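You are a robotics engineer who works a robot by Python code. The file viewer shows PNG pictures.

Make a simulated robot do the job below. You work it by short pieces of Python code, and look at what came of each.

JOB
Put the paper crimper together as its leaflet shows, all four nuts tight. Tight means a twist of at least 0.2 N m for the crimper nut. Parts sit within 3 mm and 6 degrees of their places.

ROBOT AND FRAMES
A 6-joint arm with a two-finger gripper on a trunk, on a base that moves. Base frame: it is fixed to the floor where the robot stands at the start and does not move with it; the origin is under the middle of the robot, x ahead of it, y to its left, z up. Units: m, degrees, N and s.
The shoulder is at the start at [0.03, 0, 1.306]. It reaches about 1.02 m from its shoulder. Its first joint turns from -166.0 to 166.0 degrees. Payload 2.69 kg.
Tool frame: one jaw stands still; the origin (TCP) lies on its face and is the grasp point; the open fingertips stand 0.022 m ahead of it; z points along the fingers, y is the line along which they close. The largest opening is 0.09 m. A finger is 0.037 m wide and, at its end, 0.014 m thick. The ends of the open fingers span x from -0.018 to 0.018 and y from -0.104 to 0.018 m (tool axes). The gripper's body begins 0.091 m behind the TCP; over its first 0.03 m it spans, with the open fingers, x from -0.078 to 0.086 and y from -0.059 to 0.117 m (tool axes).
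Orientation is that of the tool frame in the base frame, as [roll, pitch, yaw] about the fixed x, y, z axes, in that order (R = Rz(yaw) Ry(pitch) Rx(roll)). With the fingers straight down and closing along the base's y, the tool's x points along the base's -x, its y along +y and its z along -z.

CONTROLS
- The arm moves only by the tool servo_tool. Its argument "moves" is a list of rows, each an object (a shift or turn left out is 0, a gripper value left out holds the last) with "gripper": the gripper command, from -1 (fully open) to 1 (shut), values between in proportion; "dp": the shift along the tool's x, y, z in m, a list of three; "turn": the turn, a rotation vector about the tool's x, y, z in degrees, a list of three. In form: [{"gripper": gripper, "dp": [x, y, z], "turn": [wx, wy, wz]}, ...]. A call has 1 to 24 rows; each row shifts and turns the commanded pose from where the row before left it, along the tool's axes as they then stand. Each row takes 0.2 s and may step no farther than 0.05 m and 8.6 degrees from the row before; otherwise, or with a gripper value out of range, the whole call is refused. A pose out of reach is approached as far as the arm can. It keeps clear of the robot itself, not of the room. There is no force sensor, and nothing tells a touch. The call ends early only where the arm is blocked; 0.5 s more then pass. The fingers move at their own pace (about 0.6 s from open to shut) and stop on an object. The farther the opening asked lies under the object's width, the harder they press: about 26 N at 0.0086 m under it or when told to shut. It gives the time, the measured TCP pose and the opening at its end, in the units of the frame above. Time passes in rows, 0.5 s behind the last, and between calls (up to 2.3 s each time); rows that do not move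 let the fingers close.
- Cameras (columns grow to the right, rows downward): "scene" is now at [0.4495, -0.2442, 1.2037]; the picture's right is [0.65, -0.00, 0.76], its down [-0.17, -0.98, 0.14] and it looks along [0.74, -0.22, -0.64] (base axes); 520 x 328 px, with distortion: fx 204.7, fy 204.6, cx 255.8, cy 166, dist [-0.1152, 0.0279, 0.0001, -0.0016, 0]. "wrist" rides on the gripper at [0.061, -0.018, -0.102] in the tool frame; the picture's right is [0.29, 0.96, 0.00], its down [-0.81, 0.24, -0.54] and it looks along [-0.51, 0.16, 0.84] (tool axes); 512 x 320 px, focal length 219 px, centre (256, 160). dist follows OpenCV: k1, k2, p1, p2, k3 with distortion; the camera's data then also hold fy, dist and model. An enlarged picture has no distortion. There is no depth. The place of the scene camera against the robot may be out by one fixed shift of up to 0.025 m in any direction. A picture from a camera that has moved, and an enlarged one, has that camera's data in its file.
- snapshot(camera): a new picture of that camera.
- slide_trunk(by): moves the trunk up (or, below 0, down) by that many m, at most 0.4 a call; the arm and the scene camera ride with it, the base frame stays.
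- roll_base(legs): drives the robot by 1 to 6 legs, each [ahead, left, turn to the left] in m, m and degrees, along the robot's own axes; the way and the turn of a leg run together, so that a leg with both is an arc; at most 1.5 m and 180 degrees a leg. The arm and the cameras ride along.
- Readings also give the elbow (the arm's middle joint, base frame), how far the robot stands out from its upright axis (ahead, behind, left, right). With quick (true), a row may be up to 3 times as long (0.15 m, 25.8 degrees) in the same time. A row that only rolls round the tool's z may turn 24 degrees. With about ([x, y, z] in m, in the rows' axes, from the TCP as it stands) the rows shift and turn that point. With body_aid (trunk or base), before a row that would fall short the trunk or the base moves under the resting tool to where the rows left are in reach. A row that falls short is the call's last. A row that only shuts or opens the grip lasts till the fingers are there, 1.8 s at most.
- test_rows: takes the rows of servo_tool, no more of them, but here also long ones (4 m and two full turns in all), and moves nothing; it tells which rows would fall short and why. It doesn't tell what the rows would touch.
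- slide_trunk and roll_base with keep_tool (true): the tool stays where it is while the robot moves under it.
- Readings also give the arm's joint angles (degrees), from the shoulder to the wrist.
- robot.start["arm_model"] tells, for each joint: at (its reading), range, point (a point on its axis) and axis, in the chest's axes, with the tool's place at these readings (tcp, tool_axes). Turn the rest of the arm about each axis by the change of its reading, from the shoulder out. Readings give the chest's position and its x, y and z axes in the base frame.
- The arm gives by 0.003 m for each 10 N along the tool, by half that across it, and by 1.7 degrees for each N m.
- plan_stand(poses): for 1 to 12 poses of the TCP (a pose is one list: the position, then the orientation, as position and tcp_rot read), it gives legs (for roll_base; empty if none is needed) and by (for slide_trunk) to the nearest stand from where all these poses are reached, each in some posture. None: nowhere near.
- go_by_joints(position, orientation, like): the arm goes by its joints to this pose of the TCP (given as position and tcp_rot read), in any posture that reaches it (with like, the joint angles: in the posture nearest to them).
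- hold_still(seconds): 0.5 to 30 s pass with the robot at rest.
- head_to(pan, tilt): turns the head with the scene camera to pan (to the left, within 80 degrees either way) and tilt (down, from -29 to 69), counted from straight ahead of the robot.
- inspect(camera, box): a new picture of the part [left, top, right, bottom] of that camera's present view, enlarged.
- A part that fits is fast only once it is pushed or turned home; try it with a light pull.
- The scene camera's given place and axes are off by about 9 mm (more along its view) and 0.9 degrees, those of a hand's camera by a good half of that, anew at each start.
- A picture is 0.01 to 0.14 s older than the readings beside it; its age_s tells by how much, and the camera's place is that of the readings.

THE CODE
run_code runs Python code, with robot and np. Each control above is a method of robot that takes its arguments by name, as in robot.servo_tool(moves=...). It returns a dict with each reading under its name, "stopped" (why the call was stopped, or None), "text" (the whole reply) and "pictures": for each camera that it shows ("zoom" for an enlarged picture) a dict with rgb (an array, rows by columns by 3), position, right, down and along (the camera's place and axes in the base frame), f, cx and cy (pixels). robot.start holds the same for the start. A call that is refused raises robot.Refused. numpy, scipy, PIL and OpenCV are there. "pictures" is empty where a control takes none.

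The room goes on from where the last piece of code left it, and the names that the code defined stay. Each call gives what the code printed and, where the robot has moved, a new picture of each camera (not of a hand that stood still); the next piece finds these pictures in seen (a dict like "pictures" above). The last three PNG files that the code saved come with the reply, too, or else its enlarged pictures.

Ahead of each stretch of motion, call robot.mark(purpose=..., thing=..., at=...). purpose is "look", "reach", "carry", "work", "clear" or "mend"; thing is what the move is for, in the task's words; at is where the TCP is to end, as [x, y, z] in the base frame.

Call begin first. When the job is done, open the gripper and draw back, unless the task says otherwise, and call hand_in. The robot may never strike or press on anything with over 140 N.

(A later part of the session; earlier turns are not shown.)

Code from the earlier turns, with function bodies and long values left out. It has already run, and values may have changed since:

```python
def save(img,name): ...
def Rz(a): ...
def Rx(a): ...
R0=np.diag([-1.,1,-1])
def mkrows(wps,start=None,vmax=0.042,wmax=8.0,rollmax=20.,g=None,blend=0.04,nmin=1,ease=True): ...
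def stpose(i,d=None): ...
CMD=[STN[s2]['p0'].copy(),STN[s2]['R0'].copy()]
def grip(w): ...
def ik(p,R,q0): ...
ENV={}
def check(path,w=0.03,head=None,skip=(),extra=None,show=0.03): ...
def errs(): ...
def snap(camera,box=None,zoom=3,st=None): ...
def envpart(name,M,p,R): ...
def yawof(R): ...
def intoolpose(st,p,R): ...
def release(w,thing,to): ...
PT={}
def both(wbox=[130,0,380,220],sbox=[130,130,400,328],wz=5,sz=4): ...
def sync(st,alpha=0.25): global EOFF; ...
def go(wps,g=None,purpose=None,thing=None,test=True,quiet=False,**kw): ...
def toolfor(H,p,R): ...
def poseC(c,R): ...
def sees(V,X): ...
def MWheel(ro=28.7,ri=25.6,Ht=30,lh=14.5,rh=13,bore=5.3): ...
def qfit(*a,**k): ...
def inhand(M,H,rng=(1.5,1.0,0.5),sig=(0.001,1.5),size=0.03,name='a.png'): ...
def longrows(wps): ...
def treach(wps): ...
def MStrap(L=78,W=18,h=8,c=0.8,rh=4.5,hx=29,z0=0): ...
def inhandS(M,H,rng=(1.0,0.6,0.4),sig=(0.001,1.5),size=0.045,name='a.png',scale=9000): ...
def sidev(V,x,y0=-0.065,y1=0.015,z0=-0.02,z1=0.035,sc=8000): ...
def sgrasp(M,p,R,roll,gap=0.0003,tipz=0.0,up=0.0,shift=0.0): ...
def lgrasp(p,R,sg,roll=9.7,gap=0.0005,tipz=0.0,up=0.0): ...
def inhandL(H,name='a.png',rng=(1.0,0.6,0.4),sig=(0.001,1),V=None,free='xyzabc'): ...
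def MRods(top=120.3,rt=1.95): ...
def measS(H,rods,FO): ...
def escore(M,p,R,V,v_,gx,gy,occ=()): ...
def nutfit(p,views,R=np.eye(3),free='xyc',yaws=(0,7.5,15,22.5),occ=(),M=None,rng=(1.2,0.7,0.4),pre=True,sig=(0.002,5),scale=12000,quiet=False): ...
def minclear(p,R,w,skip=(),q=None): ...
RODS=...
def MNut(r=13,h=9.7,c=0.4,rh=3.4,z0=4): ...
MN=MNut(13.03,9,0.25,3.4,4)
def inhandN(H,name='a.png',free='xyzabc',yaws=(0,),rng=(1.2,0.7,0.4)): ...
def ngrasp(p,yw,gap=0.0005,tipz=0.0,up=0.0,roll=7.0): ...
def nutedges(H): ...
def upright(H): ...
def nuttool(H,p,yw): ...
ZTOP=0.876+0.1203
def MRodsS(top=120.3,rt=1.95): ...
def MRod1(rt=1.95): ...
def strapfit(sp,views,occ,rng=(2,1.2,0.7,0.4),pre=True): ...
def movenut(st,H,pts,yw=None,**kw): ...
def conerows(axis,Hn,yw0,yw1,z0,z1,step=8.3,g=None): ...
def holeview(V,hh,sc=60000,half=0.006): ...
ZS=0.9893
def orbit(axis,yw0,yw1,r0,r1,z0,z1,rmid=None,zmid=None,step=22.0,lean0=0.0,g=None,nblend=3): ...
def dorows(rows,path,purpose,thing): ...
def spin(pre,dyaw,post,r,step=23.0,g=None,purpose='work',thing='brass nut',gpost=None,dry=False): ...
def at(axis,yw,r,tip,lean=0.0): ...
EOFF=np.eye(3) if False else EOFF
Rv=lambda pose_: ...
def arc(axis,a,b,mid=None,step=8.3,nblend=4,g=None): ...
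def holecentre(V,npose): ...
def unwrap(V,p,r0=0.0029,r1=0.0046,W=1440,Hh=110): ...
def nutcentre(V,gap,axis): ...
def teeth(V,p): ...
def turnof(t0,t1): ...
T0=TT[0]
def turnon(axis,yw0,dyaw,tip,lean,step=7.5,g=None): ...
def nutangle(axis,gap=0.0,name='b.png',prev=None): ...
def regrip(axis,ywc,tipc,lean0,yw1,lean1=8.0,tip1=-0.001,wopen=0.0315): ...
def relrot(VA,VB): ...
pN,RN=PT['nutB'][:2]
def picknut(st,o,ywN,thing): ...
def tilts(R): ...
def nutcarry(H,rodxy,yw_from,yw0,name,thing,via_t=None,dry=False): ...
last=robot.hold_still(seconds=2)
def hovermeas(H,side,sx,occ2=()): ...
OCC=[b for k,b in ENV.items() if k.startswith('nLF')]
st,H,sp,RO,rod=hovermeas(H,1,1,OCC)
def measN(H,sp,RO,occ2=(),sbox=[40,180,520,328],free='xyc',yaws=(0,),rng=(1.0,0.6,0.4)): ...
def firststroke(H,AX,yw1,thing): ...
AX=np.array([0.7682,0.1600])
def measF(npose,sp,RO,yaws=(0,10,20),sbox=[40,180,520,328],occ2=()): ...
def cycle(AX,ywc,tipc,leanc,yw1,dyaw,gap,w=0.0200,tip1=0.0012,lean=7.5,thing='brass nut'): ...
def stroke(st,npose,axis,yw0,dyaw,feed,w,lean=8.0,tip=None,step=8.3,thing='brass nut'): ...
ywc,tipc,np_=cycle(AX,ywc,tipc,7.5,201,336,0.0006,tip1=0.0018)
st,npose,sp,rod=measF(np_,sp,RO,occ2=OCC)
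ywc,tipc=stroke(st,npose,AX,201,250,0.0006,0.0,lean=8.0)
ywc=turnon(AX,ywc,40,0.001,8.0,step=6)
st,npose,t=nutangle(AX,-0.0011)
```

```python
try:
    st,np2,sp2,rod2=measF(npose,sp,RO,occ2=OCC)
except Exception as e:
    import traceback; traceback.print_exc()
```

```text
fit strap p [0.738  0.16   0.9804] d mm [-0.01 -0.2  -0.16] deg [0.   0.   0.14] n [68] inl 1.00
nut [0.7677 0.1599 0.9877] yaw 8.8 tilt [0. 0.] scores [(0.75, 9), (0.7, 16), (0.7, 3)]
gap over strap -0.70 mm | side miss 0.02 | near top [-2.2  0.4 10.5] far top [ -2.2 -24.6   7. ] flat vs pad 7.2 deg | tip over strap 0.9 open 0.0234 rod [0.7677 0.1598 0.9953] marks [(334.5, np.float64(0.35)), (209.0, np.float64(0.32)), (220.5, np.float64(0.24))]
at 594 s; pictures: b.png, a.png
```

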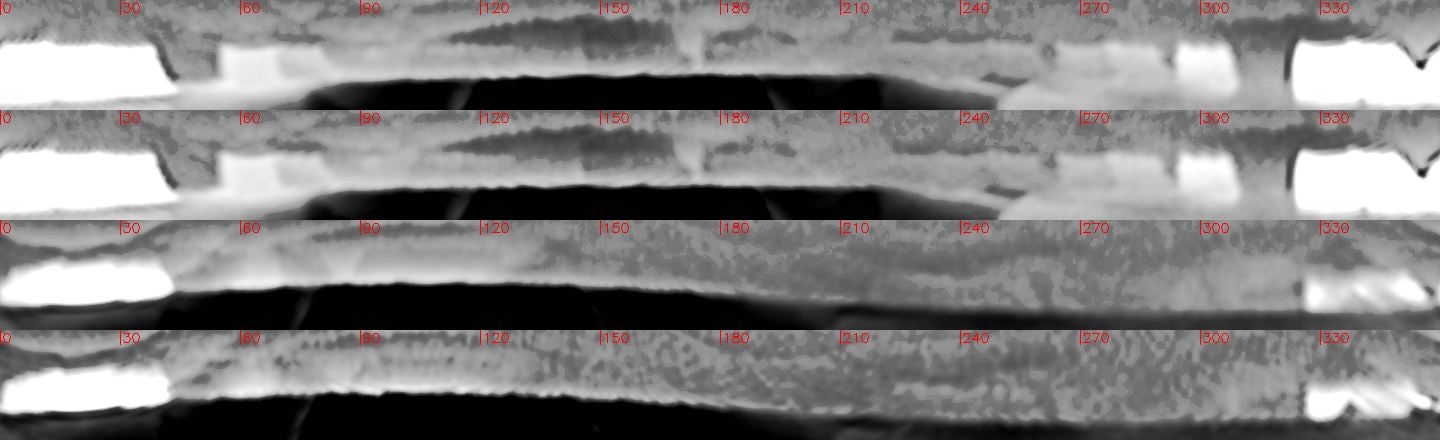

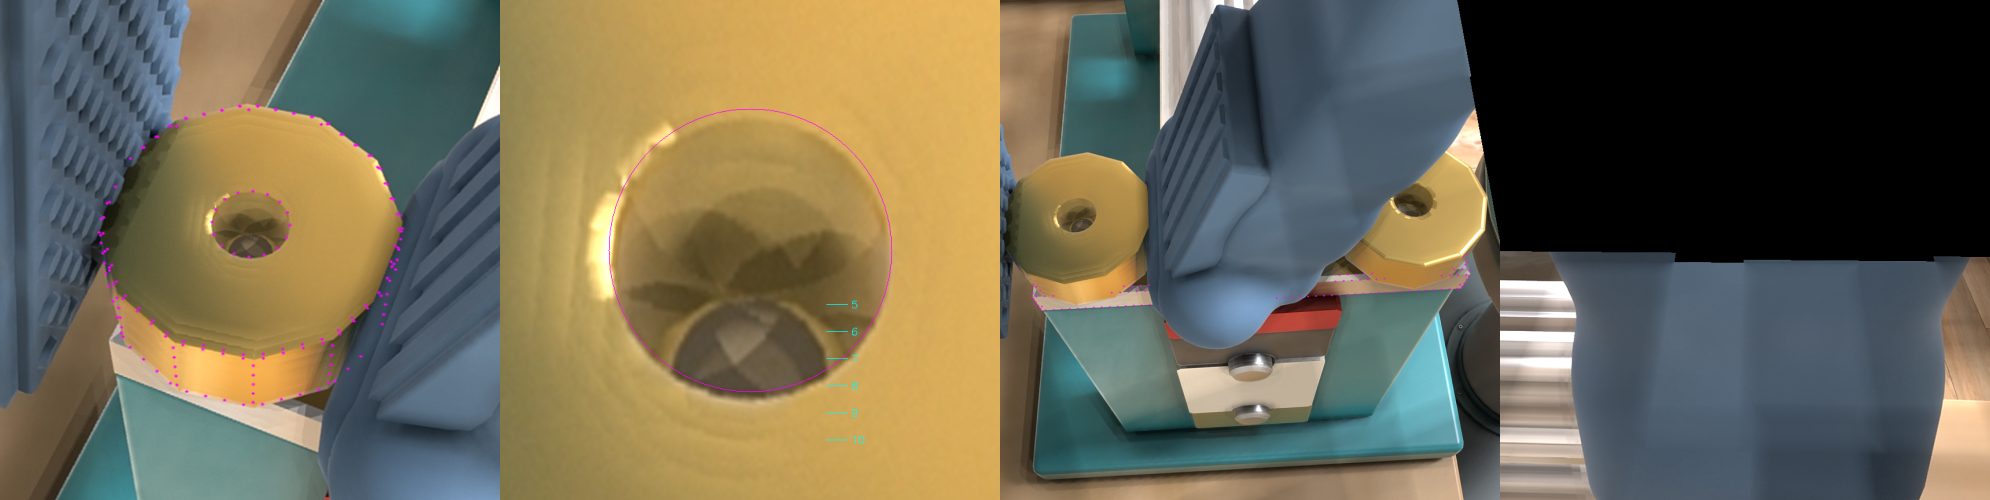

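```python
print(PT['nutC'][0],yawof(PT['nutC'][1]) if len(PT['nutC'])>1 else None, PT['nutD'][0])
print(RODS)
print([k for k in ENV if ':' not in k or k.endswith(':0')])
envpart('nLR',MN,np.r_[AX,ZS-0.0012],Rz(9))
pN=np.array([0.8734,-0.3275,0.8684])
for ywN in (50,80):
    pp,Rp=ngrasp(pN,ywN,0.003); pp=pp+[0,0,0.024]
    c=CMD[0].copy()
    Rm=lambda s: Rz(-89+(ywN+89)*s)@Rx(8-s)@R0
    wps=[(c+[0,0,0.018]+Rz(-89)@[0,0.002,0],CMD[1]),(c+[0.005,-0.02,0.05],Rm(0.08)),(np.r_[c[:2]+0.5*(pp-c)[:2],1.06],Rm(0.52)),(pp+[-0.01,0.03,0.085],Rm(0.93)),(pp,Rp)]
    rows,path=mkrows(wps,start=CMD,vmax=0.04); print(ywN,len(rows)); check(path,0.033,show=0.02)
```

```text
[ 0.8734 -0.3275  0.8683] -1.781867868099602 [ 0.871  -0.4182  0.8683]
{'RF': array([ 0.7104, -0.0009,  0.876 ]), 'RR': array([ 0.7684, -0.0007,  0.876 ]), 'LF': array([0.71  , 0.1591, 0.876 ]), 'LR': array([0.768 , 0.1593, 0.876 ])}
['bench', 'wall', 'shelf', 'shelf2', 'sign', 'board', 'leaflet', 'leaffoot', 'plate', 'rod0', 'rod1', 'rod2', 'rod3', 'fL:0', 'cradlerollA0', 'cradlerollA1', 'cradlerollB0', 'cradlerollB1', 'bL:0', 'bR:0', 'wR:0', 'fR:0', 'wL:0', 'kR:0', 'wheel:0', 'kL:0', 'rR:0', 'rL:0', 'table:0', 'sL:0', 'sR:0', 'nutD:0', 'nutC:0', 'nLF:0']
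50 20
J range [-28.  -2.  93.  -4.  55. -82.] [ 33.  31. 115.   8.  71. 120.]
[(('mov', 'nLR:0'), 7, 0), (('mov', 'nLR:5'), 7, 0), (('fix', 'nLR:5'), 7, 0), (('fix', 'nLR:0'), 7, 0), (('mov', 'nLR:1'), 7, 0), (('fix', 'nLR:1'), 7, 0), (('fix', 'nLR:4'), 9, 0), (('mov', 'nLR:4'), 9, 0), (('mov', 'nutC:5'), 10, 19), (('mov', 'nutC:4'), 10, 19), (('fix', 'nLR:2'), 10, 0), (('mov', 'nutC:0'), 11, 19), (('mov', 'nLR:2'), 11, 0), (('mov', 'sL:0'), 11, 0), (('mov', 'nutC:3'), 11, 19), (('mov', 'sL:1'), 12, 0), (('fix', 'nutC:5'), 12, 19), (('fix', 'nutC:4'), 12, 19), (('fix', 'nutC:0'), 13, 19), (('fix', 'nLR:3'), 13, 0), (('mov', 'nLF:5'), 13, 0), (('mov', 'nLF:0'), 13, 0), (('mov', 'nutC:1'), 13, 19), (('fix', 'nutC:3'), 14, 19), (('mov', 'nLR:3'), 14, 0), (('mov', 'nLF:4'), 15, 0), (('mov', 'nLF:1'), 15, 0), (('fix', 'nutC:1'), 15, 19), (('mov', 'nutC:2'), 15, 19), (('mov', 'rod3'), 17, 0), (('fix', 'nutC:2'), 17, 19), (('fix', 'rod3'), 17, 0), (('mov', 'board'), 18, 19), (('fix', 'sL:0'), 19, 0), (('mov', 'rL:3'), 19, 0), (('mov', 'rL:5'), 19, 0), (('mov', 'rL:1'), 19, 0), (('mov', 'nLF:3'), 19, 0), (('fix', 'sL:1'), 19, 0), (('mov', 'nLF:2'), 20, 0), (('mov', 'rL:2'), 20, 0), (('mov', 'rL:4'), 20, 0), (('mov', 'rL:0'), 20, 0)]
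80 24
J range [ -28.   -2.   93.   -4.   55. -109.] [ 32.  31. 115.   8.  72. 120.]
[(('fix', 'nLR:5'), 6, 0), (('fix', 'nLR:0'), 6, 0), (('mov', 'nLR:0'), 6, 0), (('mov', 'nLR:5'), 6, 0), (('fix', 'nLR:1'), 6, 0), (('mov', 'nLR:1'), 7, 0), (('fix', 'nLR:4'), 8, 0), (('mov', 'nLR:4'), 9, 0), (('fix', 'nLR:2'), 10, 0), (('mov', 'sL:0'), 10, 0), (('mov', 'nutC:0'), 10, 23), (('mov', 'nutC:5'), 10, 23), (('mov', 'nutC:1'), 11, 23), (('mov', 'nLR:2'), 11, 0), (('mov', 'sL:1'), 11, 0), (('mov', 'nutC:4'), 11, 23), (('fix', 'nLR:3'), 12, 0), (('fix', 'nutC:0'), 12, 23), (('fix', 'nutC:5'), 12, 23), (('mov', 'nLF:5'), 13, 0), (('mov', 'nLF:0'), 13, 0), (('fix', 'nutC:1'), 13, 23), (('mov', 'nutC:2'), 13, 23), (('fix', 'nutC:4'), 14, 23), (('mov', 'nLR:3'), 14, 0), (('mov', 'nLF:4'), 14, 0), (('mov', 'nLF:1'), 14, 0), (('fix', 'nutC:2'), 15, 23), (('mov', 'nutC:3'), 15, 23), (('mov', 'rod3'), 16, 0), (('fix', 'rod3'), 17, 0), (('fix', 'nutC:3'), 17, 23), (('mov', 'rL:3'), 18, 0), (('mov', 'rL:5'), 18, 0), (('mov', 'rL:1'), 18, 0), (('fix', 'sL:0'), 18, 0), (('fix', 'sL:1'), 18, 0), (('mov', 'board'), 18, 23), (('mov', 'nLF:3'), 18, 0), (('mov', 'rL:2'), 19, 0), (('mov', 'rL:4'), 19, 0), (('mov', 'rL:0'), 19, 0), (('mov', 'nLF:2'), 19, 0)]
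at 594 s; pictures: none, as the robot has not moved
```

```python
ywN=84
pp,Rp=ngrasp(pN,ywN,0.003); pp=pp+[0,0,0.024]
c=CMD[0].copy()
e0=errs()
release(0.033,'brass nut',c+[0,0,0.018]); errs()
Rm=lambda s: Rz(-89+(ywN+89)*s)@Rx(8-s)@R0
wps=[(c+[0,0,0.018]+Rz(-89)@[0,0.002,0],CMD[1]),(c+[0.005,-0.02,0.05],Rm(0.08)),(np.r_[c[:2]+0.5*(pp-c)[:2],1.06],Rm(0.52)),(pp+[-0.01,0.03,0.085],Rm(0.93)),(pp,Rp)]
go(wps,purpose='reach',thing='third brass nut',vmax=0.04); errs()
st,Vw,Vs=both([150,40,340,220],[150,150,420,328],wz=6,sz=5)
o=nutfit(pN,[Vw,Vs],free='xyzc',R=RN,yaws=(0,10,20)); save(o[2],'a.png'); print(yawof(o[1]))
```

```text
settled err mm [-1.2  2.1 -1. ] rot [-0.22 -0.11  0.57]
p [0.7783 0.1624 1.0116] open 0.0318 J [-28.9, 3.1, 0.0, 116.9, -5.0, 53.1, 121.7] err mm [-1.3  2.2 -0.5] rot [-0.3  -0.11  0.6 ]
settled err mm [-0.8  1.9 -0.7] rot [-0.22  0.16  0.53]
p [ 0.8589 -0.3236  0.9132] open 0.0326 J [31.3, 29.6, 0.0, 94.9, -3.3, 61.8, -112.3] err mm [ 0.3  2.3 -1. ] rot [0.01 0.1  0.2 ]
settled err mm [ 0.6  1.8 -0.7] rot [-0.01  0.02  0.24]
nut [ 0.8747 -0.3271  0.8674] yaw 23.5 tilt [0. 0.] scores [(0.72, 23), (0.62, 5), (0.7, 20)]
23.47272686262502
at 601 s; pictures: scene, wrist, a.png
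```

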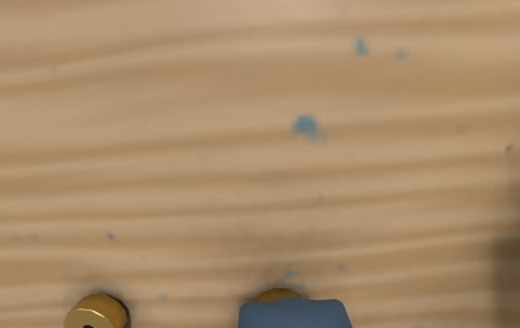

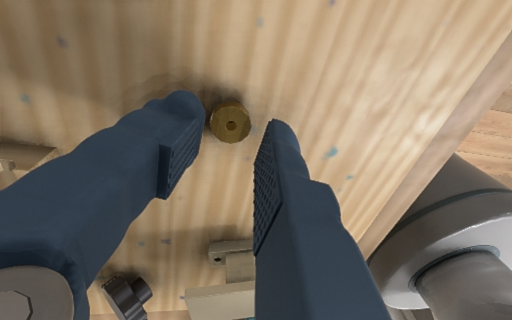

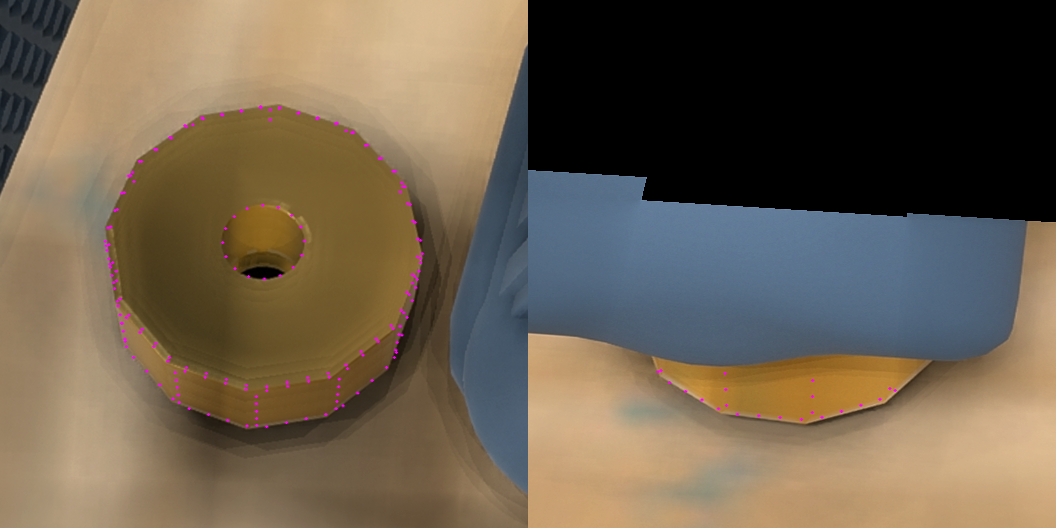

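```python
ywN=83.5
st,H,ok=picknut(st,o,ywN,'third brass nut'); print(ok)
```

```text
p [ 0.8619 -0.3261  0.8917] open 0.0325 J [31.3, 31.6, 0.0, 95.4, -3.3, 59.3, -111.6] err mm [-0.3 -0.4  1.9] rot [0.  0.  0.3]
settled err mm [-0.  -0.3  1.8] rot [-0.02 -0.05  0.14]
nut [ 0.8752 -0.3285  0.8686] yaw 21.0 tilt [0. 0.] scores [(0.8, 21)]
[ 0.0011 -0.0159  0.0212] near top [ 1.1 -1.8  9.9] far top [  1.1 -26.8   6.8]
p [ 0.8623 -0.3262  0.8912] open 0.0255 J [31.4, 31.6, 0.0, 95.5, -3.2, 59.0, -111.8] err mm [ 0.2 -0.5  1.4] rot [-0.02 -0.2   0.3 ]
settled err mm [ 0.6 -0.3  1.2] rot [-0.06 -0.28  0.23]
nut [ 0.8747 -0.3283  0.8686] yaw 20.7 tilt [ 0.8 -0.1] scores [(0.84, 21), (0.79, 25), (0.76, 13)]
in hand [  0.97 -14.62  20.82] [63.   0.   5.9] 0.0255
near top [ 1.  -0.8  9.2] far top [  1.  -25.8   6.6]
True
at 602 s; pictures: scene, wrist, b.png, a.png
```

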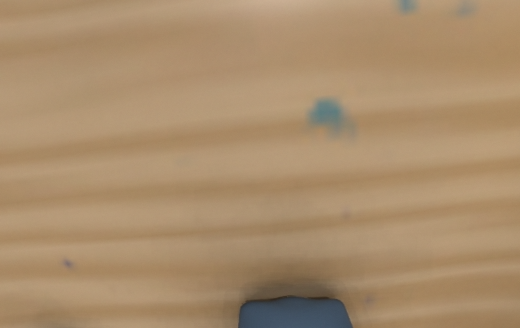

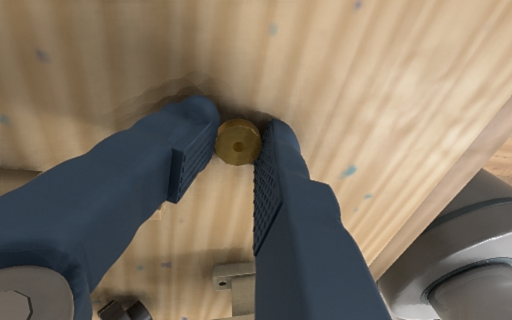

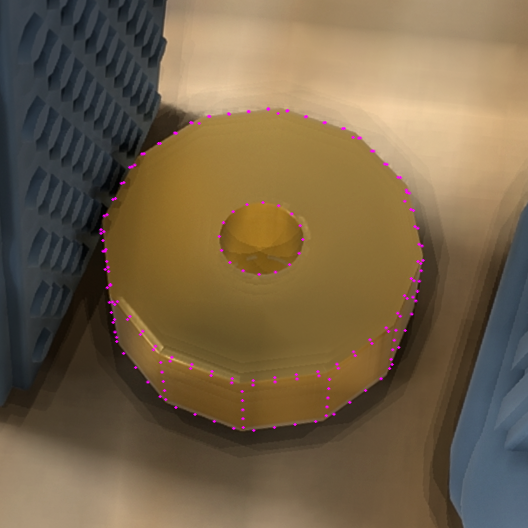

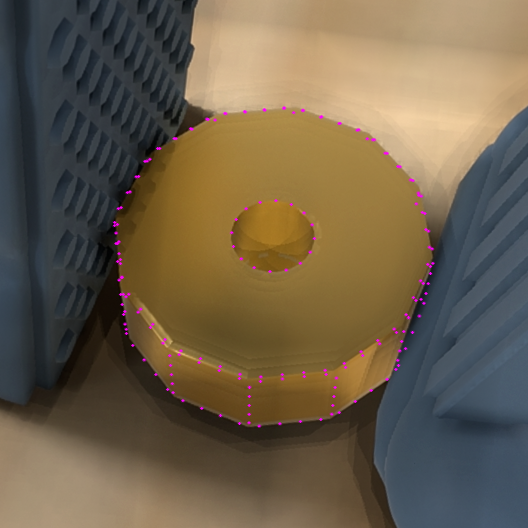

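```python
for k in ('RF','RR'):
    for yw in (178,175,172,170,-150,-155,-160,-165):
        q=np.array(last['joint angles'],float).copy(); q[-1]=-yw+5
        p,R=at(RODS[k],yw,0.0127,0.001,8.0); q,P,err=ik(p,R,q); print(k,yw,np.round(q),round(err,4))
yf=yawof(CMD[1]@upright(H)[1]); print(yf)
wps=nutcarry(H,RODS['RF'],yf,172,'nutC','third brass nut')
```

```text
RF 178 [ -10.   -8.    0.  129.   -9.   61. -162.] 0.0
RF 175 [ -10.   -8.    0.  129.   -9.   62. -159.] 0.0
RF 172 [ -10.   -8.    0.  129.   -9.   62. -156.] 0.0
RF 170 [ -10.   -8.    0.  129.   -8.   62. -155.] 0.0
RF -150 [-10. -10.   0. 131.  -9.  57. 166.] 0.0
RF -155 [-10. -10.   0. 130.  -9.  58. 171.] 0.0
RF -160 [-10.  -9.   0. 130.  -9.  58. 176.] 0.0
RF -165 [-10.  -9.   0. 130.  -9.  59. 181.] 0.0
RR 178 [  -8.   -0.    0.  121.   -9.   61. -164.] 0.0
RR 175 [  -8.   -0.    0.  121.   -9.   62. -161.] 0.0
RR 172 [  -8.    0.    0.  121.   -9.   62. -158.] 0.0
RR 170 [  -8.    0.    0.  120.   -8.   62. -156.] 0.0
RR -150 [ -8.  -2.   0. 123.  -9.  57. 164.] 0.0
RR -155 [ -8.  -2.   0. 122.  -9.  57. 170.] 0.0
RR -160 [ -8.  -1.   0. 122.  -9.  58. 175.] 0.0
RR -165 [ -8.  -1.   0. 122.  -9.  59. 180.] 0.0
83.4997923693816
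17
J range [  -9.  -11.   92.   -6.   61. -159.] [  32.   30.  129.   -3.   72. -113.]
[(('held', 'rod0'), 11, 16), (('mov', 'rod0'), 11, 16), (('fix', 'rod0'), 13, 16), (('mov', 'sR:0'), 14, 16), (('mov', 'sR:1'), 14, 16), (('fix', 'sR:0'), 15, 16), (('fix', 'sR:1'), 15, 16), (('held', 'sR:0'), 18, 16), (('held', 'sR:1'), 18, 16)]
at 602 s; pictures: none, as the robot has not moved
```

```python
yw0=178
wps=nutcarry(H,RODS['RF'],yf,yw0,'nutC','third brass nut')
go(wps[:1],vmax=.006,purpose='carry',thing='third brass nut'); envpart('nutC',None,0,0)
st,H,Vw=inhandN(H); print(nutedges(H))
assert abs(H[0][2]-0.0208)<0.002
sync(st)
Hu=upright(H); tgt=np.r_[RODS['RF'][:2],ZTOP+0.006]+Rz(yw0)@[0.0125,0,0]; hp=CMD[0]+CMD[1]@Hu[0]; D=tgt-hp
yf=yawof(CMD[1]@Hu[1])
pts=[(hp+[0,0,0.063],0.02),(np.r_[hp[:2]+0.18*D[:2],1.022],0.3),(np.r_[hp[:2]+0.5*D[:2],1.03],0.6),(np.r_[hp[:2]+0.9*D[:2],1.026],0.92),(tgt,1.0)]
wps=[toolfor(Hu,p,Rz(yf+(yw0-yf)*s)) for p,s in pts]
go(wps,vmax=.03,purpose='carry',thing='third brass nut'); errs()
OCC=[]
st,H,sp,RO,rod=hovermeas(H,'R',-1,OCC)
```

```text
17
J range [  -9.  -11.   92.   -6.   61. -165.] [  32.   30.  130.   -3.   72. -113.]
[(('held', 'rod0'), 11, 16), (('mov', 'rod0'), 11, 16), (('fix', 'rod0'), 13, 16), (('mov', 'sR:0'), 14, 16), (('mov', 'sR:1'), 14, 16), (('fix', 'sR:0'), 15, 16), (('fix', 'sR:1'), 15, 16), (('held', 'sR:0'), 18, 16), (('held', 'sR:1'), 18, 16)]
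p [ 0.8615 -0.3253  0.9005] open 0.0255 J [31.6, 30.3, 0.0, 95.9, -2.6, 59.2, -112.3] err mm [-0.2  0.3 -1.1] rot [0.21 0.01 0.3 ]
nut [ 0.8733 -0.3281  0.8791] yaw 20.9 tilt [0.2 0.8] scores [(0.83, 21)]
in hand [  1.13 -14.58  20.7 ] [62.7 -0.9  5.8] 0.0255
near top [ 1.  -0.7  9. ] far top [  0.9 -25.8   6.5]
p [ 0.6957 -0.012   1.0229] open 0.0255 J [-8.6, -11.1, 0.0, 129.5, -6.1, 63.7, -164.8] err mm [-1.   0.8 -1.5] rot [ 0.1  -0.06 -0.2 ]
settled err mm [-1.4  0.  -1. ] rot [ 0.11 -0.06 -0.31]
nut [ 0.6964 -0.0004  1.0012] yaw 24.4 tilt [ 0.2 -0.6] scores [(0.87, 24), (0.84, 3), (0.83, 15)]
in hand [  0.92 -14.63  20.89] [63.3 -0.6  6.2] 0.0255
near top [ 0.8 -0.7  9.3] far top [  0.8 -25.7   6.6]
Traceback (most recent call last):
  File "code295", line 13, in <module>
    st,H,sp,RO,rod=hovermeas(H,'R',-1,OCC)
                   ~~~~~~~~~^^^^^^^^^^^^^^
  File "code279", line 8, in hovermeas
    s_=strapfit(slot(side,0.1052,BC_),[Vw,Vs],occ,rng=(1.2,0.7,0.4)); save(s_[2],'a.png')
                ~~~~^^^^^^^^^^^^^^^^^
  File "code94", line 27, in slot
    return bp+bR@[0,0.08*side,z],bR
                    ~~~~^~~~~
TypeError: can't multiply sequence by non-int of type 'float'
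at 608 s; pictures: scene, wrist, a.png, c.png
```

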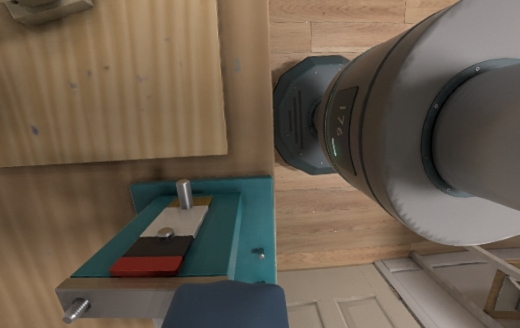

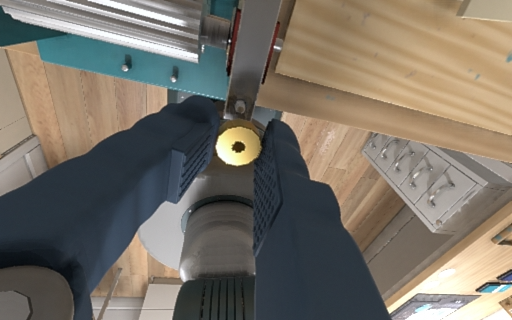

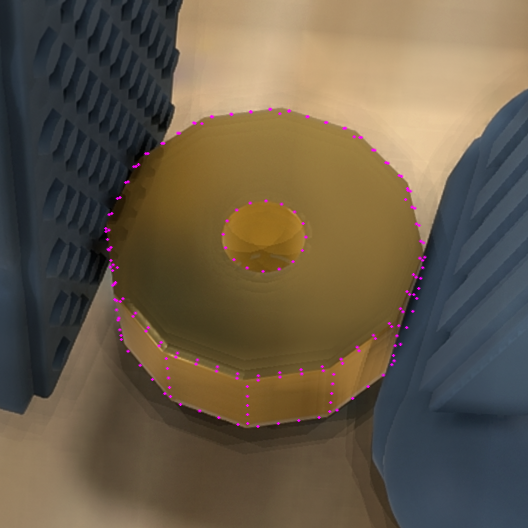

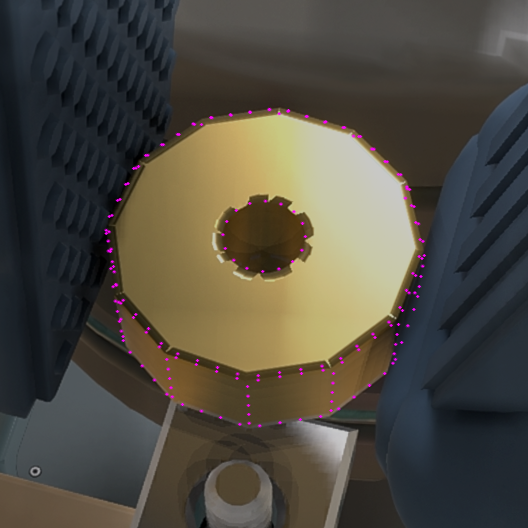

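```python
st,H,sp,RO,rod=hovermeas(H,-1,-1,OCC)
```

```text
nut [ 0.6964 -0.0003  1.0013] yaw 24.4 tilt [ 0.1 -0.8] scores [(0.87, 24), (0.84, 4), (0.84, 16)]
in hand [  1.01 -14.7   20.74] [63.3 -0.7  6.5] 0.0255
near top [ 0.9 -0.7  9.3] far top [  0.8 -25.7   6.4]
fit strap p [0.7392 0.0008 0.9805] d mm [ 0.33  0.06 -0.67] deg [0.   0.   0.39] n [151, 193] inl 0.99
fit  p [0.7104 0.0009 0.9954] d mm [ 0.08 -0.07  0.  ] deg [0. 0. 0.] n [10] inl 1.00
rod in strap [-0.0288  0.0004  0.0149] nut-rod [-0.0139 -0.0012  0.0059] rod [0.7104 0.0009 0.9954]
at 608 s; pictures: c.png, a.png, b.png
```

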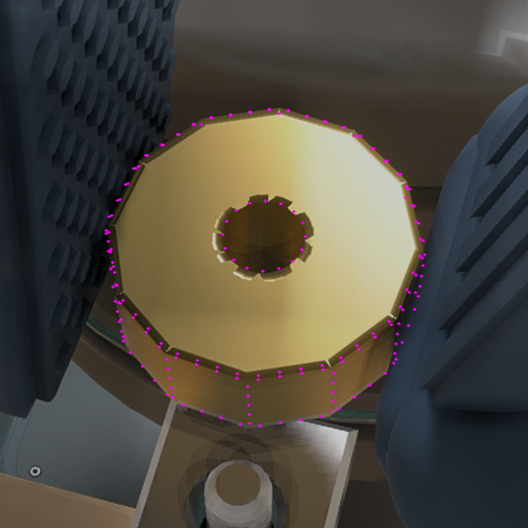

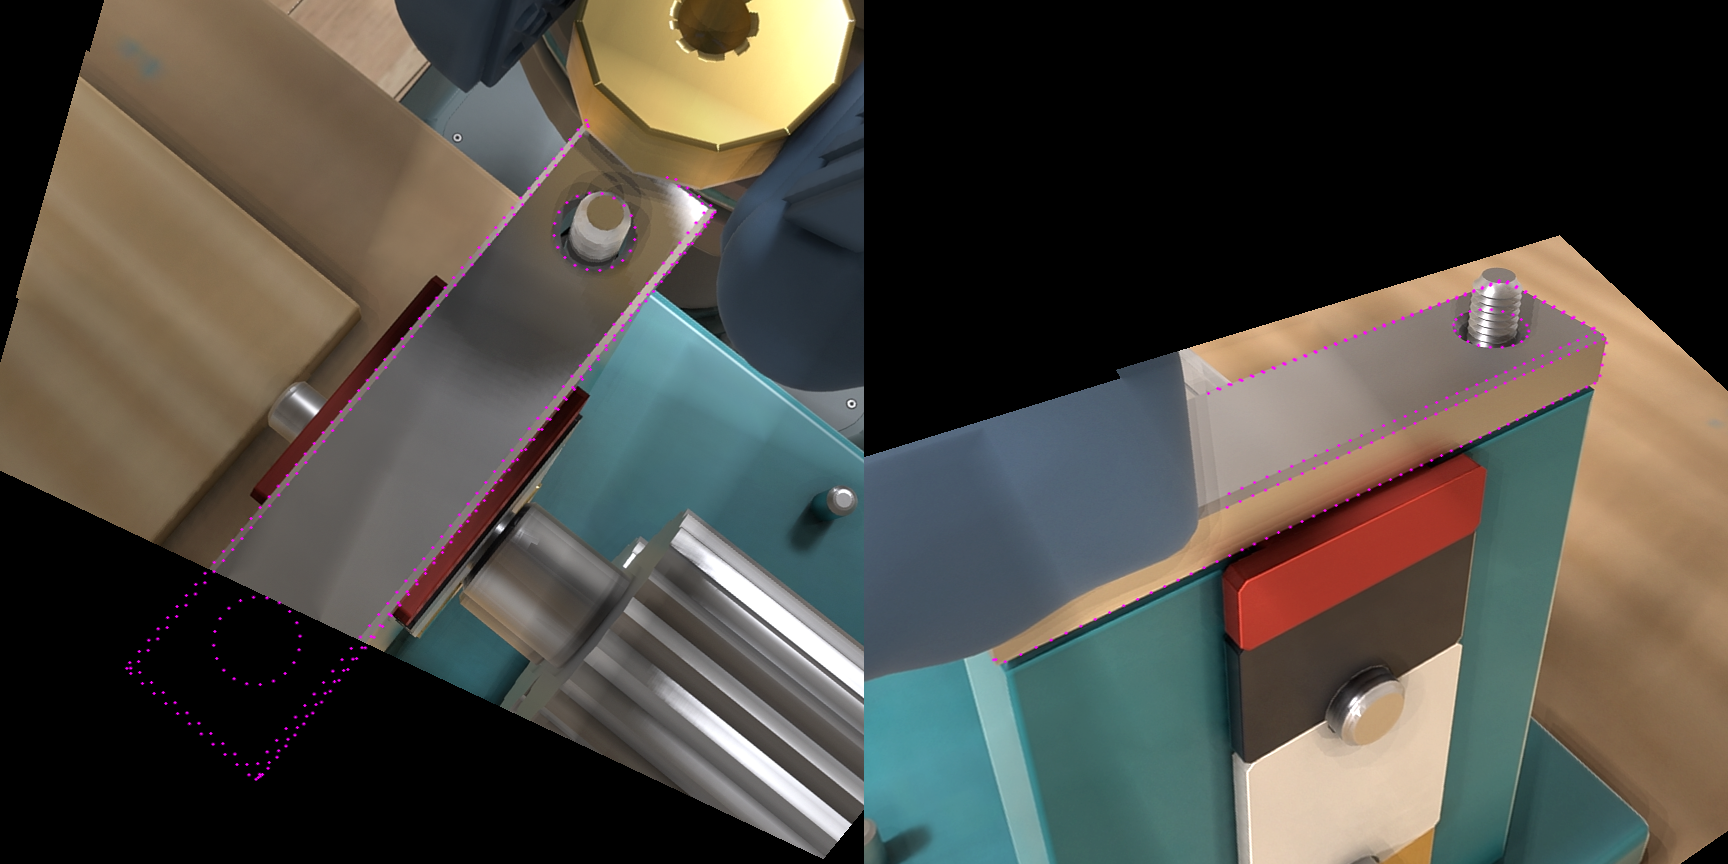

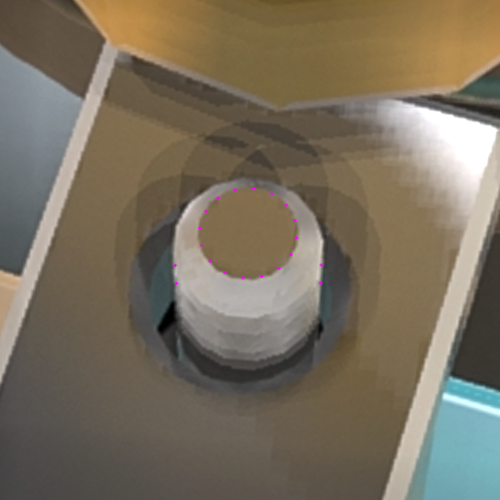

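```python
movenut(st,H,[rod+[-0.002,0,0.005],rod+[0,0,0.0016]],vmax=.006,blend=.003,purpose='carry',thing='third brass nut'); errs()
st,H,sp,rod,hh=measN(H,sp,RO,OCC)
```

```text
p [ 0.7101 -0.0122  1.0216] open 0.0255 J [-9.5, -8.8, 0.0, 128.1, -7.4, 62.9, -163.2] err mm [ 0.9 -0.9  2.3] rot [-0.37 -0.14  0.12]
settled err mm [ 0.1 -0.3  1.2] rot [-0.19 -0.16  0.05]
nut [0.7105 0.0005 0.9982] yaw 24.4 tilt [-0.2  0.2] scores [(0.88, 24)]
fit strap p [0.7395 0.     0.9807] d mm [ 0.33 -0.24  0.16] deg [0.   0.   0.02] n [179, 139] inl 0.97
in hand [  1.04 -14.64  20.74] near top [ 0.9 -0.6  9.3] far top [  0.9 -25.7   6.4] open 0.0255 | nut-rod mm [-0.16  0.28  2.65]
at 609 s; pictures: scene, wrist, a.png
```

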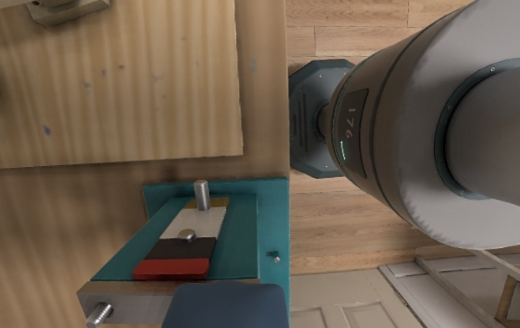

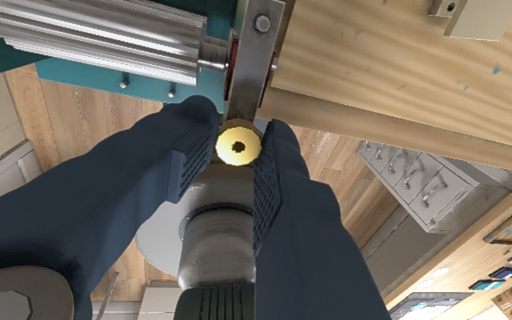

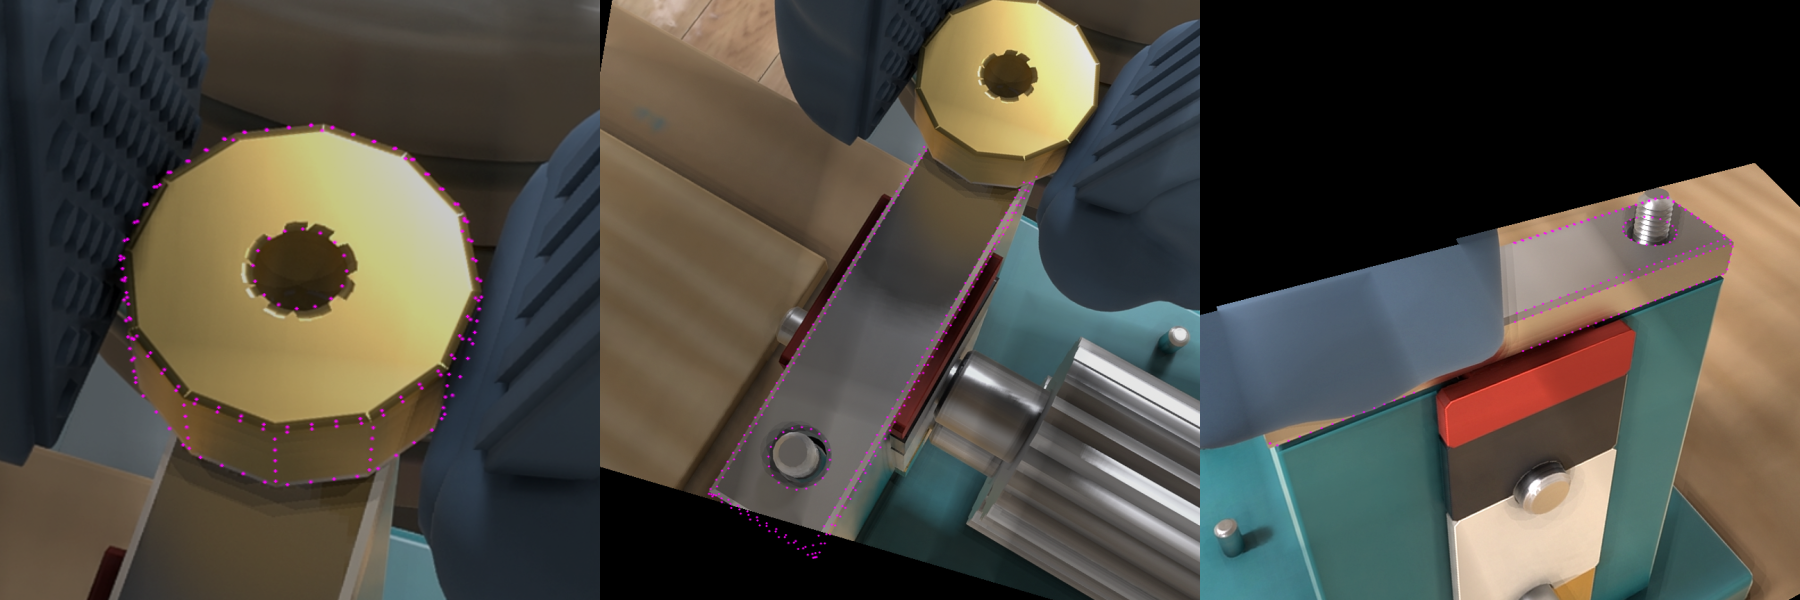

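```python
H_hover=H
movenut(st,H,[rod+[0,0,-0.0042]],vmax=.003,purpose='carry',thing='third brass nut'); errs()
st,H,sp,rod,hh=measN(H,sp,RO,OCC)
```

```text
p [ 0.7093 -0.0103  1.0161] open 0.0255 J [-8.9, -8.2, 0.0, 128.3, -6.7, 62.4, -164.2] err mm [-0.2  1.6  2.4] rot [ 0.25  0.44 -0.04]
settled err mm [-0.   0.5  1.7] rot [ 0.34  0.36 -0.07]
nut [0.7108 0.0008 0.9931] yaw 23.7 tilt [ 0.4 -0.3] scores [(0.85, 24)]
fit strap p [0.7391 0.0004 0.9812] d mm [ 0.05 -0.13  0.55] deg [0.   0.   0.64] n [183, 104] inl 0.99
in hand [  1.31 -14.63  20.74] near top [ 1.2 -0.6  9.3] far top [  1.1 -25.7   6.4] open 0.0255 | nut-rod mm [ 0.56  0.16 -3.  ]
at 610 s; pictures: scene, wrist, a.png
```

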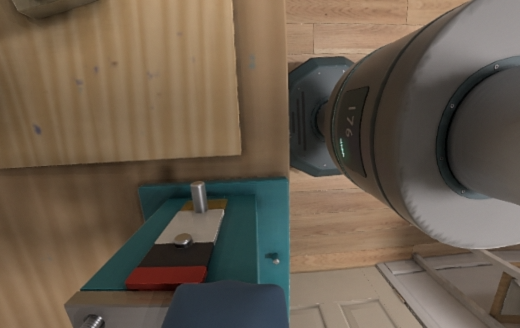

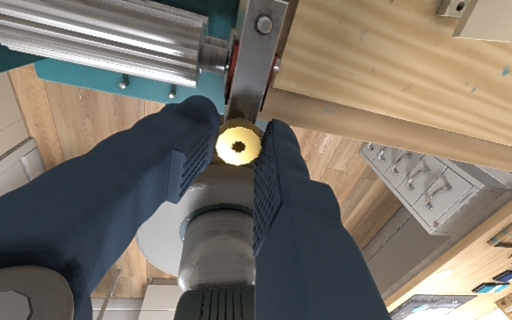

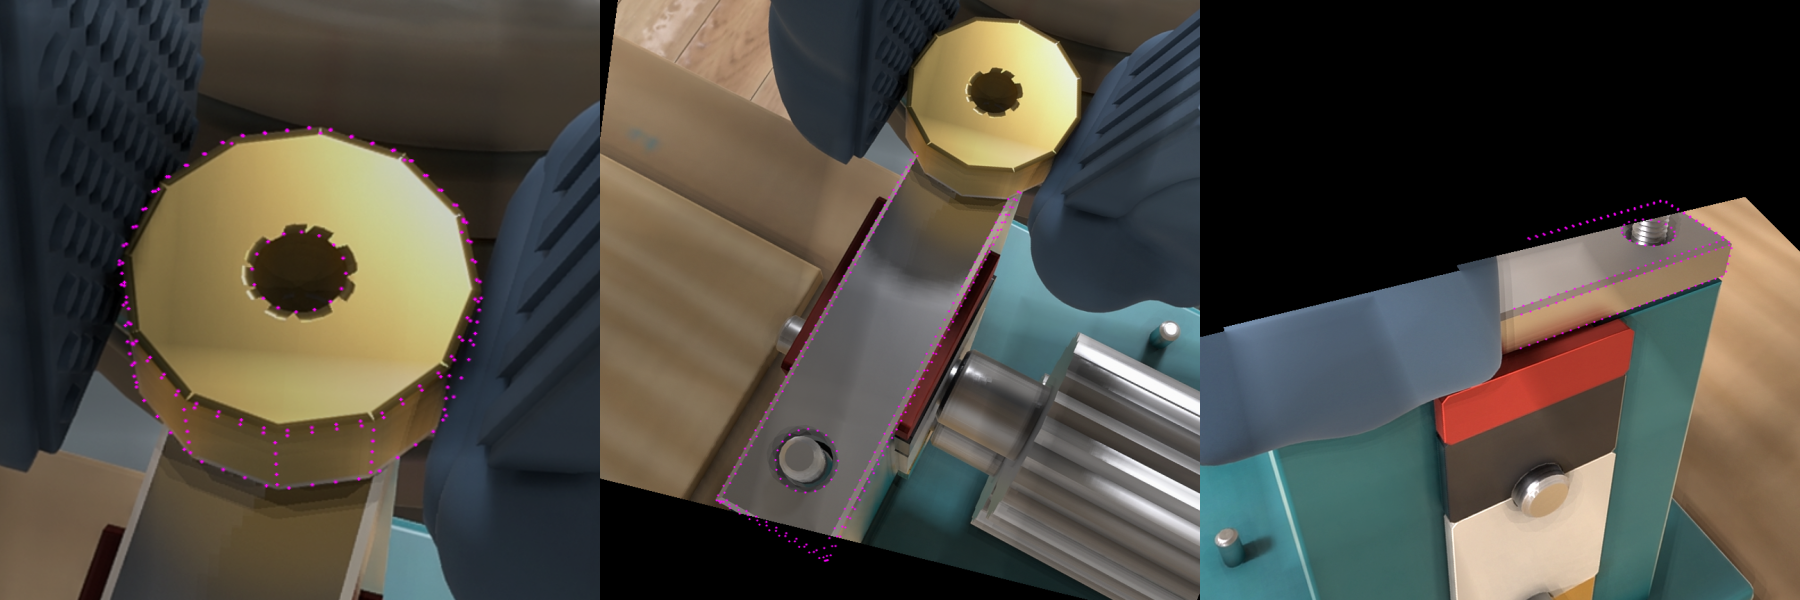

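```python
AX=np.array([0.7105,0.0004])
print('marks before',turnof(T0,teeth(snap('wrist',[190,95,290,195],zoom=6,st=st),hh[0])))
Hn=firststroke(H_hover,AX,-150,'third brass nut')
npose=(np.r_[AX,hh[0][2]-0.0009],hh[1]@Rz(-328))
st,npose,sp,rod=measF(npose,sp,RO,occ2=OCC)
```

```text
marks before [(127.0, np.float64(0.67)), (211.0, np.float64(0.42)), (35.5, np.float64(0.25))]
41 [ 0.0002 -0.0002  0.    ]
J range [  -9.  -11.  127.   -7.   53. -160.] [ -3.  -6. 131.   8.  66. 164.]
[]
p [ 0.7161 -0.0087  1.013 ] open 0.0255 J [-9.3, -9.4, 0.0, 129.8, -7.4, 58.5, 164.3] err mm [0.1 1.8 0.2] rot [-0.01  0.28  0.4 ]
settled err mm [0.1 0.8 0.5] rot [0.13 0.32 0.28]
fit strap p [0.7393 0.0007 0.9805] d mm [ 0.2  -0.19 -0.72] deg [ 0.    0.   -0.12] n [190, 156] inl 0.97
nut [0.7106 0.0014 0.9915] yaw 27.9 tilt [0. 0.] scores [(0.77, 28), (0.74, 4), (0.69, 15)]
gap over strap 2.57 mm | side miss 0.22 | near top [ 0.7 -0.6  9.1] far top [  0.6 -25.7   6.4] flat vs pad -2.4 deg | tip over strap 2.9 open 0.0255 rod [0.7105 0.001  0.9954] marks [(159.0, np.float64(0.42)), (244.0, np.float64(0.34)), (338.0, np.float64(0.31))]
at 619 s; pictures: scene, wrist, b.png, a.png
```

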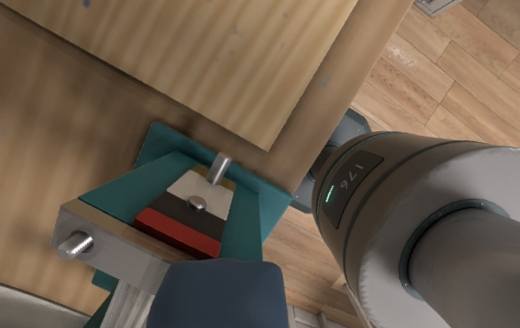

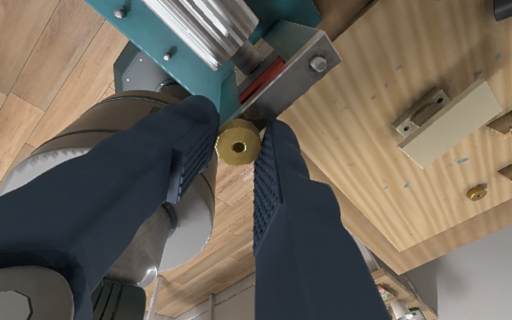

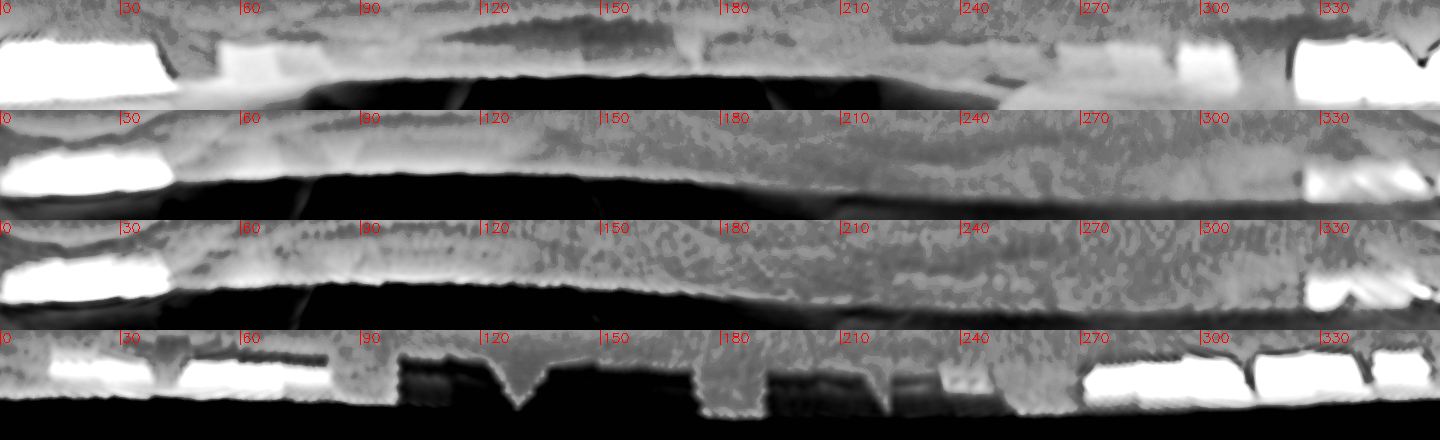

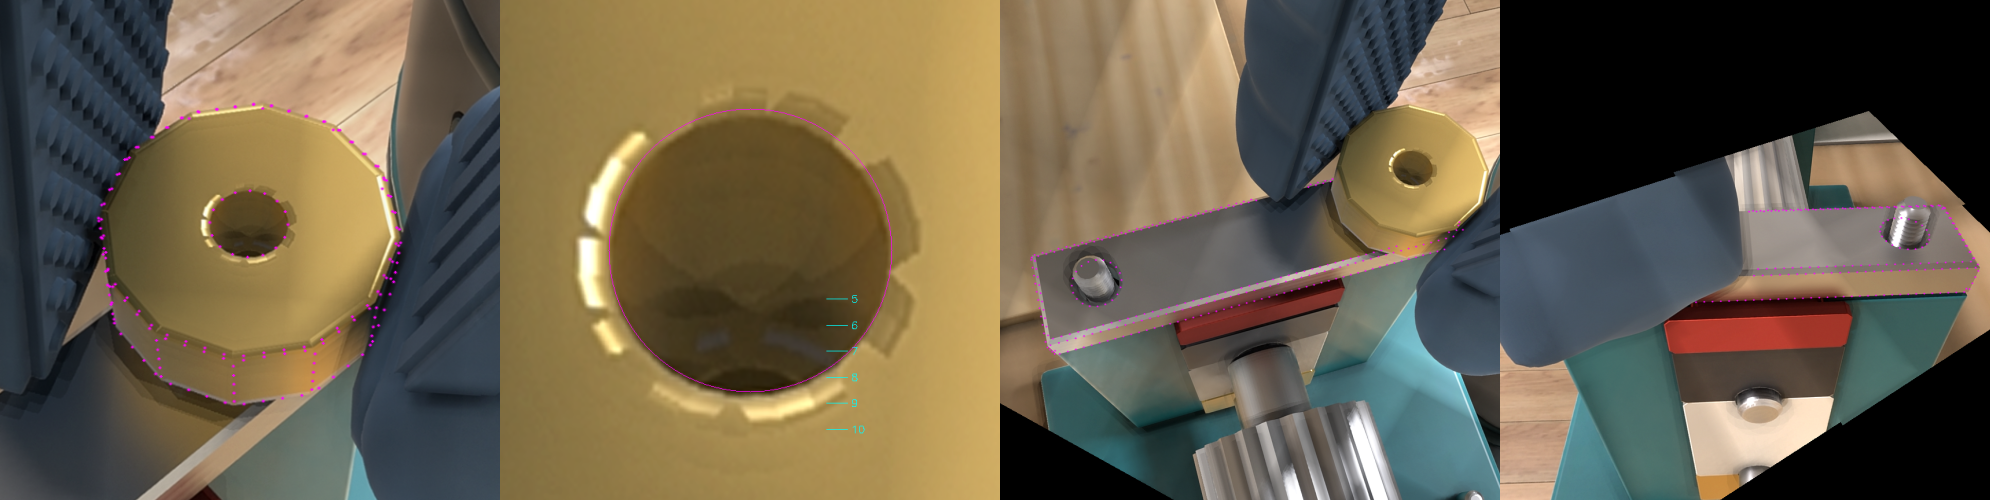

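```python
AX=np.array([0.7105,0.0007])
ywc=-150; tipc=(CMD[0]+CMD[1]@[0,0,0.022])[2]-ZS; print(tipc)
ywc,tipc,np_=cycle(AX,ywc,tipc,6.3,182,334,0.0022,tip1=0.0018,thing='third brass nut')
st,npose,sp,rod=measF(np_,sp,RO,occ2=OCC)
```

```text
0.001617157249248824
p [ 0.7109 -0.0113  1.0119] open 0.0312 J [-10.0, -8.5, 0.0, 129.3, -8.5, 60.7, -166.7] err mm [-0.   0.2 -1. ] rot [-0.   0.1  0.5]
settled err mm [ 0.1 -0.4 -1.3] rot [0.07 0.1  0.62]
tool yaw -177.4 nut yaw 28.8 marks at [(160.5, np.float64(0.58)), (244.5, np.float64(0.48)), (338.5, np.float64(0.32))] open 0.0312 near top [ 0.1 -0.6  7.4] far top [  0.1 -25.6   4.1]
p [ 0.7149 -0.0075  1.0118] open 0.0237 J [-10.0, -9.8, 0.0, 130.4, -8.4, 57.6, 167.6] err mm [-1.   2.  -0.1] rot [0.22 0.23 0.3 ]
settled err mm [-0.2  0.3 -0.4] rot [0.22 0.27 0.24]
tip was 0.5
fit strap p [0.7391 0.0005 0.9803] d mm [-0.18 -0.17 -0.2 ] deg [0.   0.   0.19] n [204, 155] inl 0.94
nut [0.7104 0.001  0.9901] yaw 16.4 tilt [0. 0.] scores [(0.75, 23), (0.71, 4), (0.76, 16)]
gap over strap 1.55 mm | side miss 0.18 | near top [-0.2  0.1  8.7] far top [ -0.2 -24.9   5.5] flat vs pad -11.9 deg | tip over strap 1.3 open 0.0237 rod [0.7103 0.0007 0.9952] marks [(268.5, np.float64(0.59)), (143.0, np.float64(0.26)), (188.0, np.float64(0.19))]
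at 638 s; pictures: scene, wrist, b.png, a.png
```

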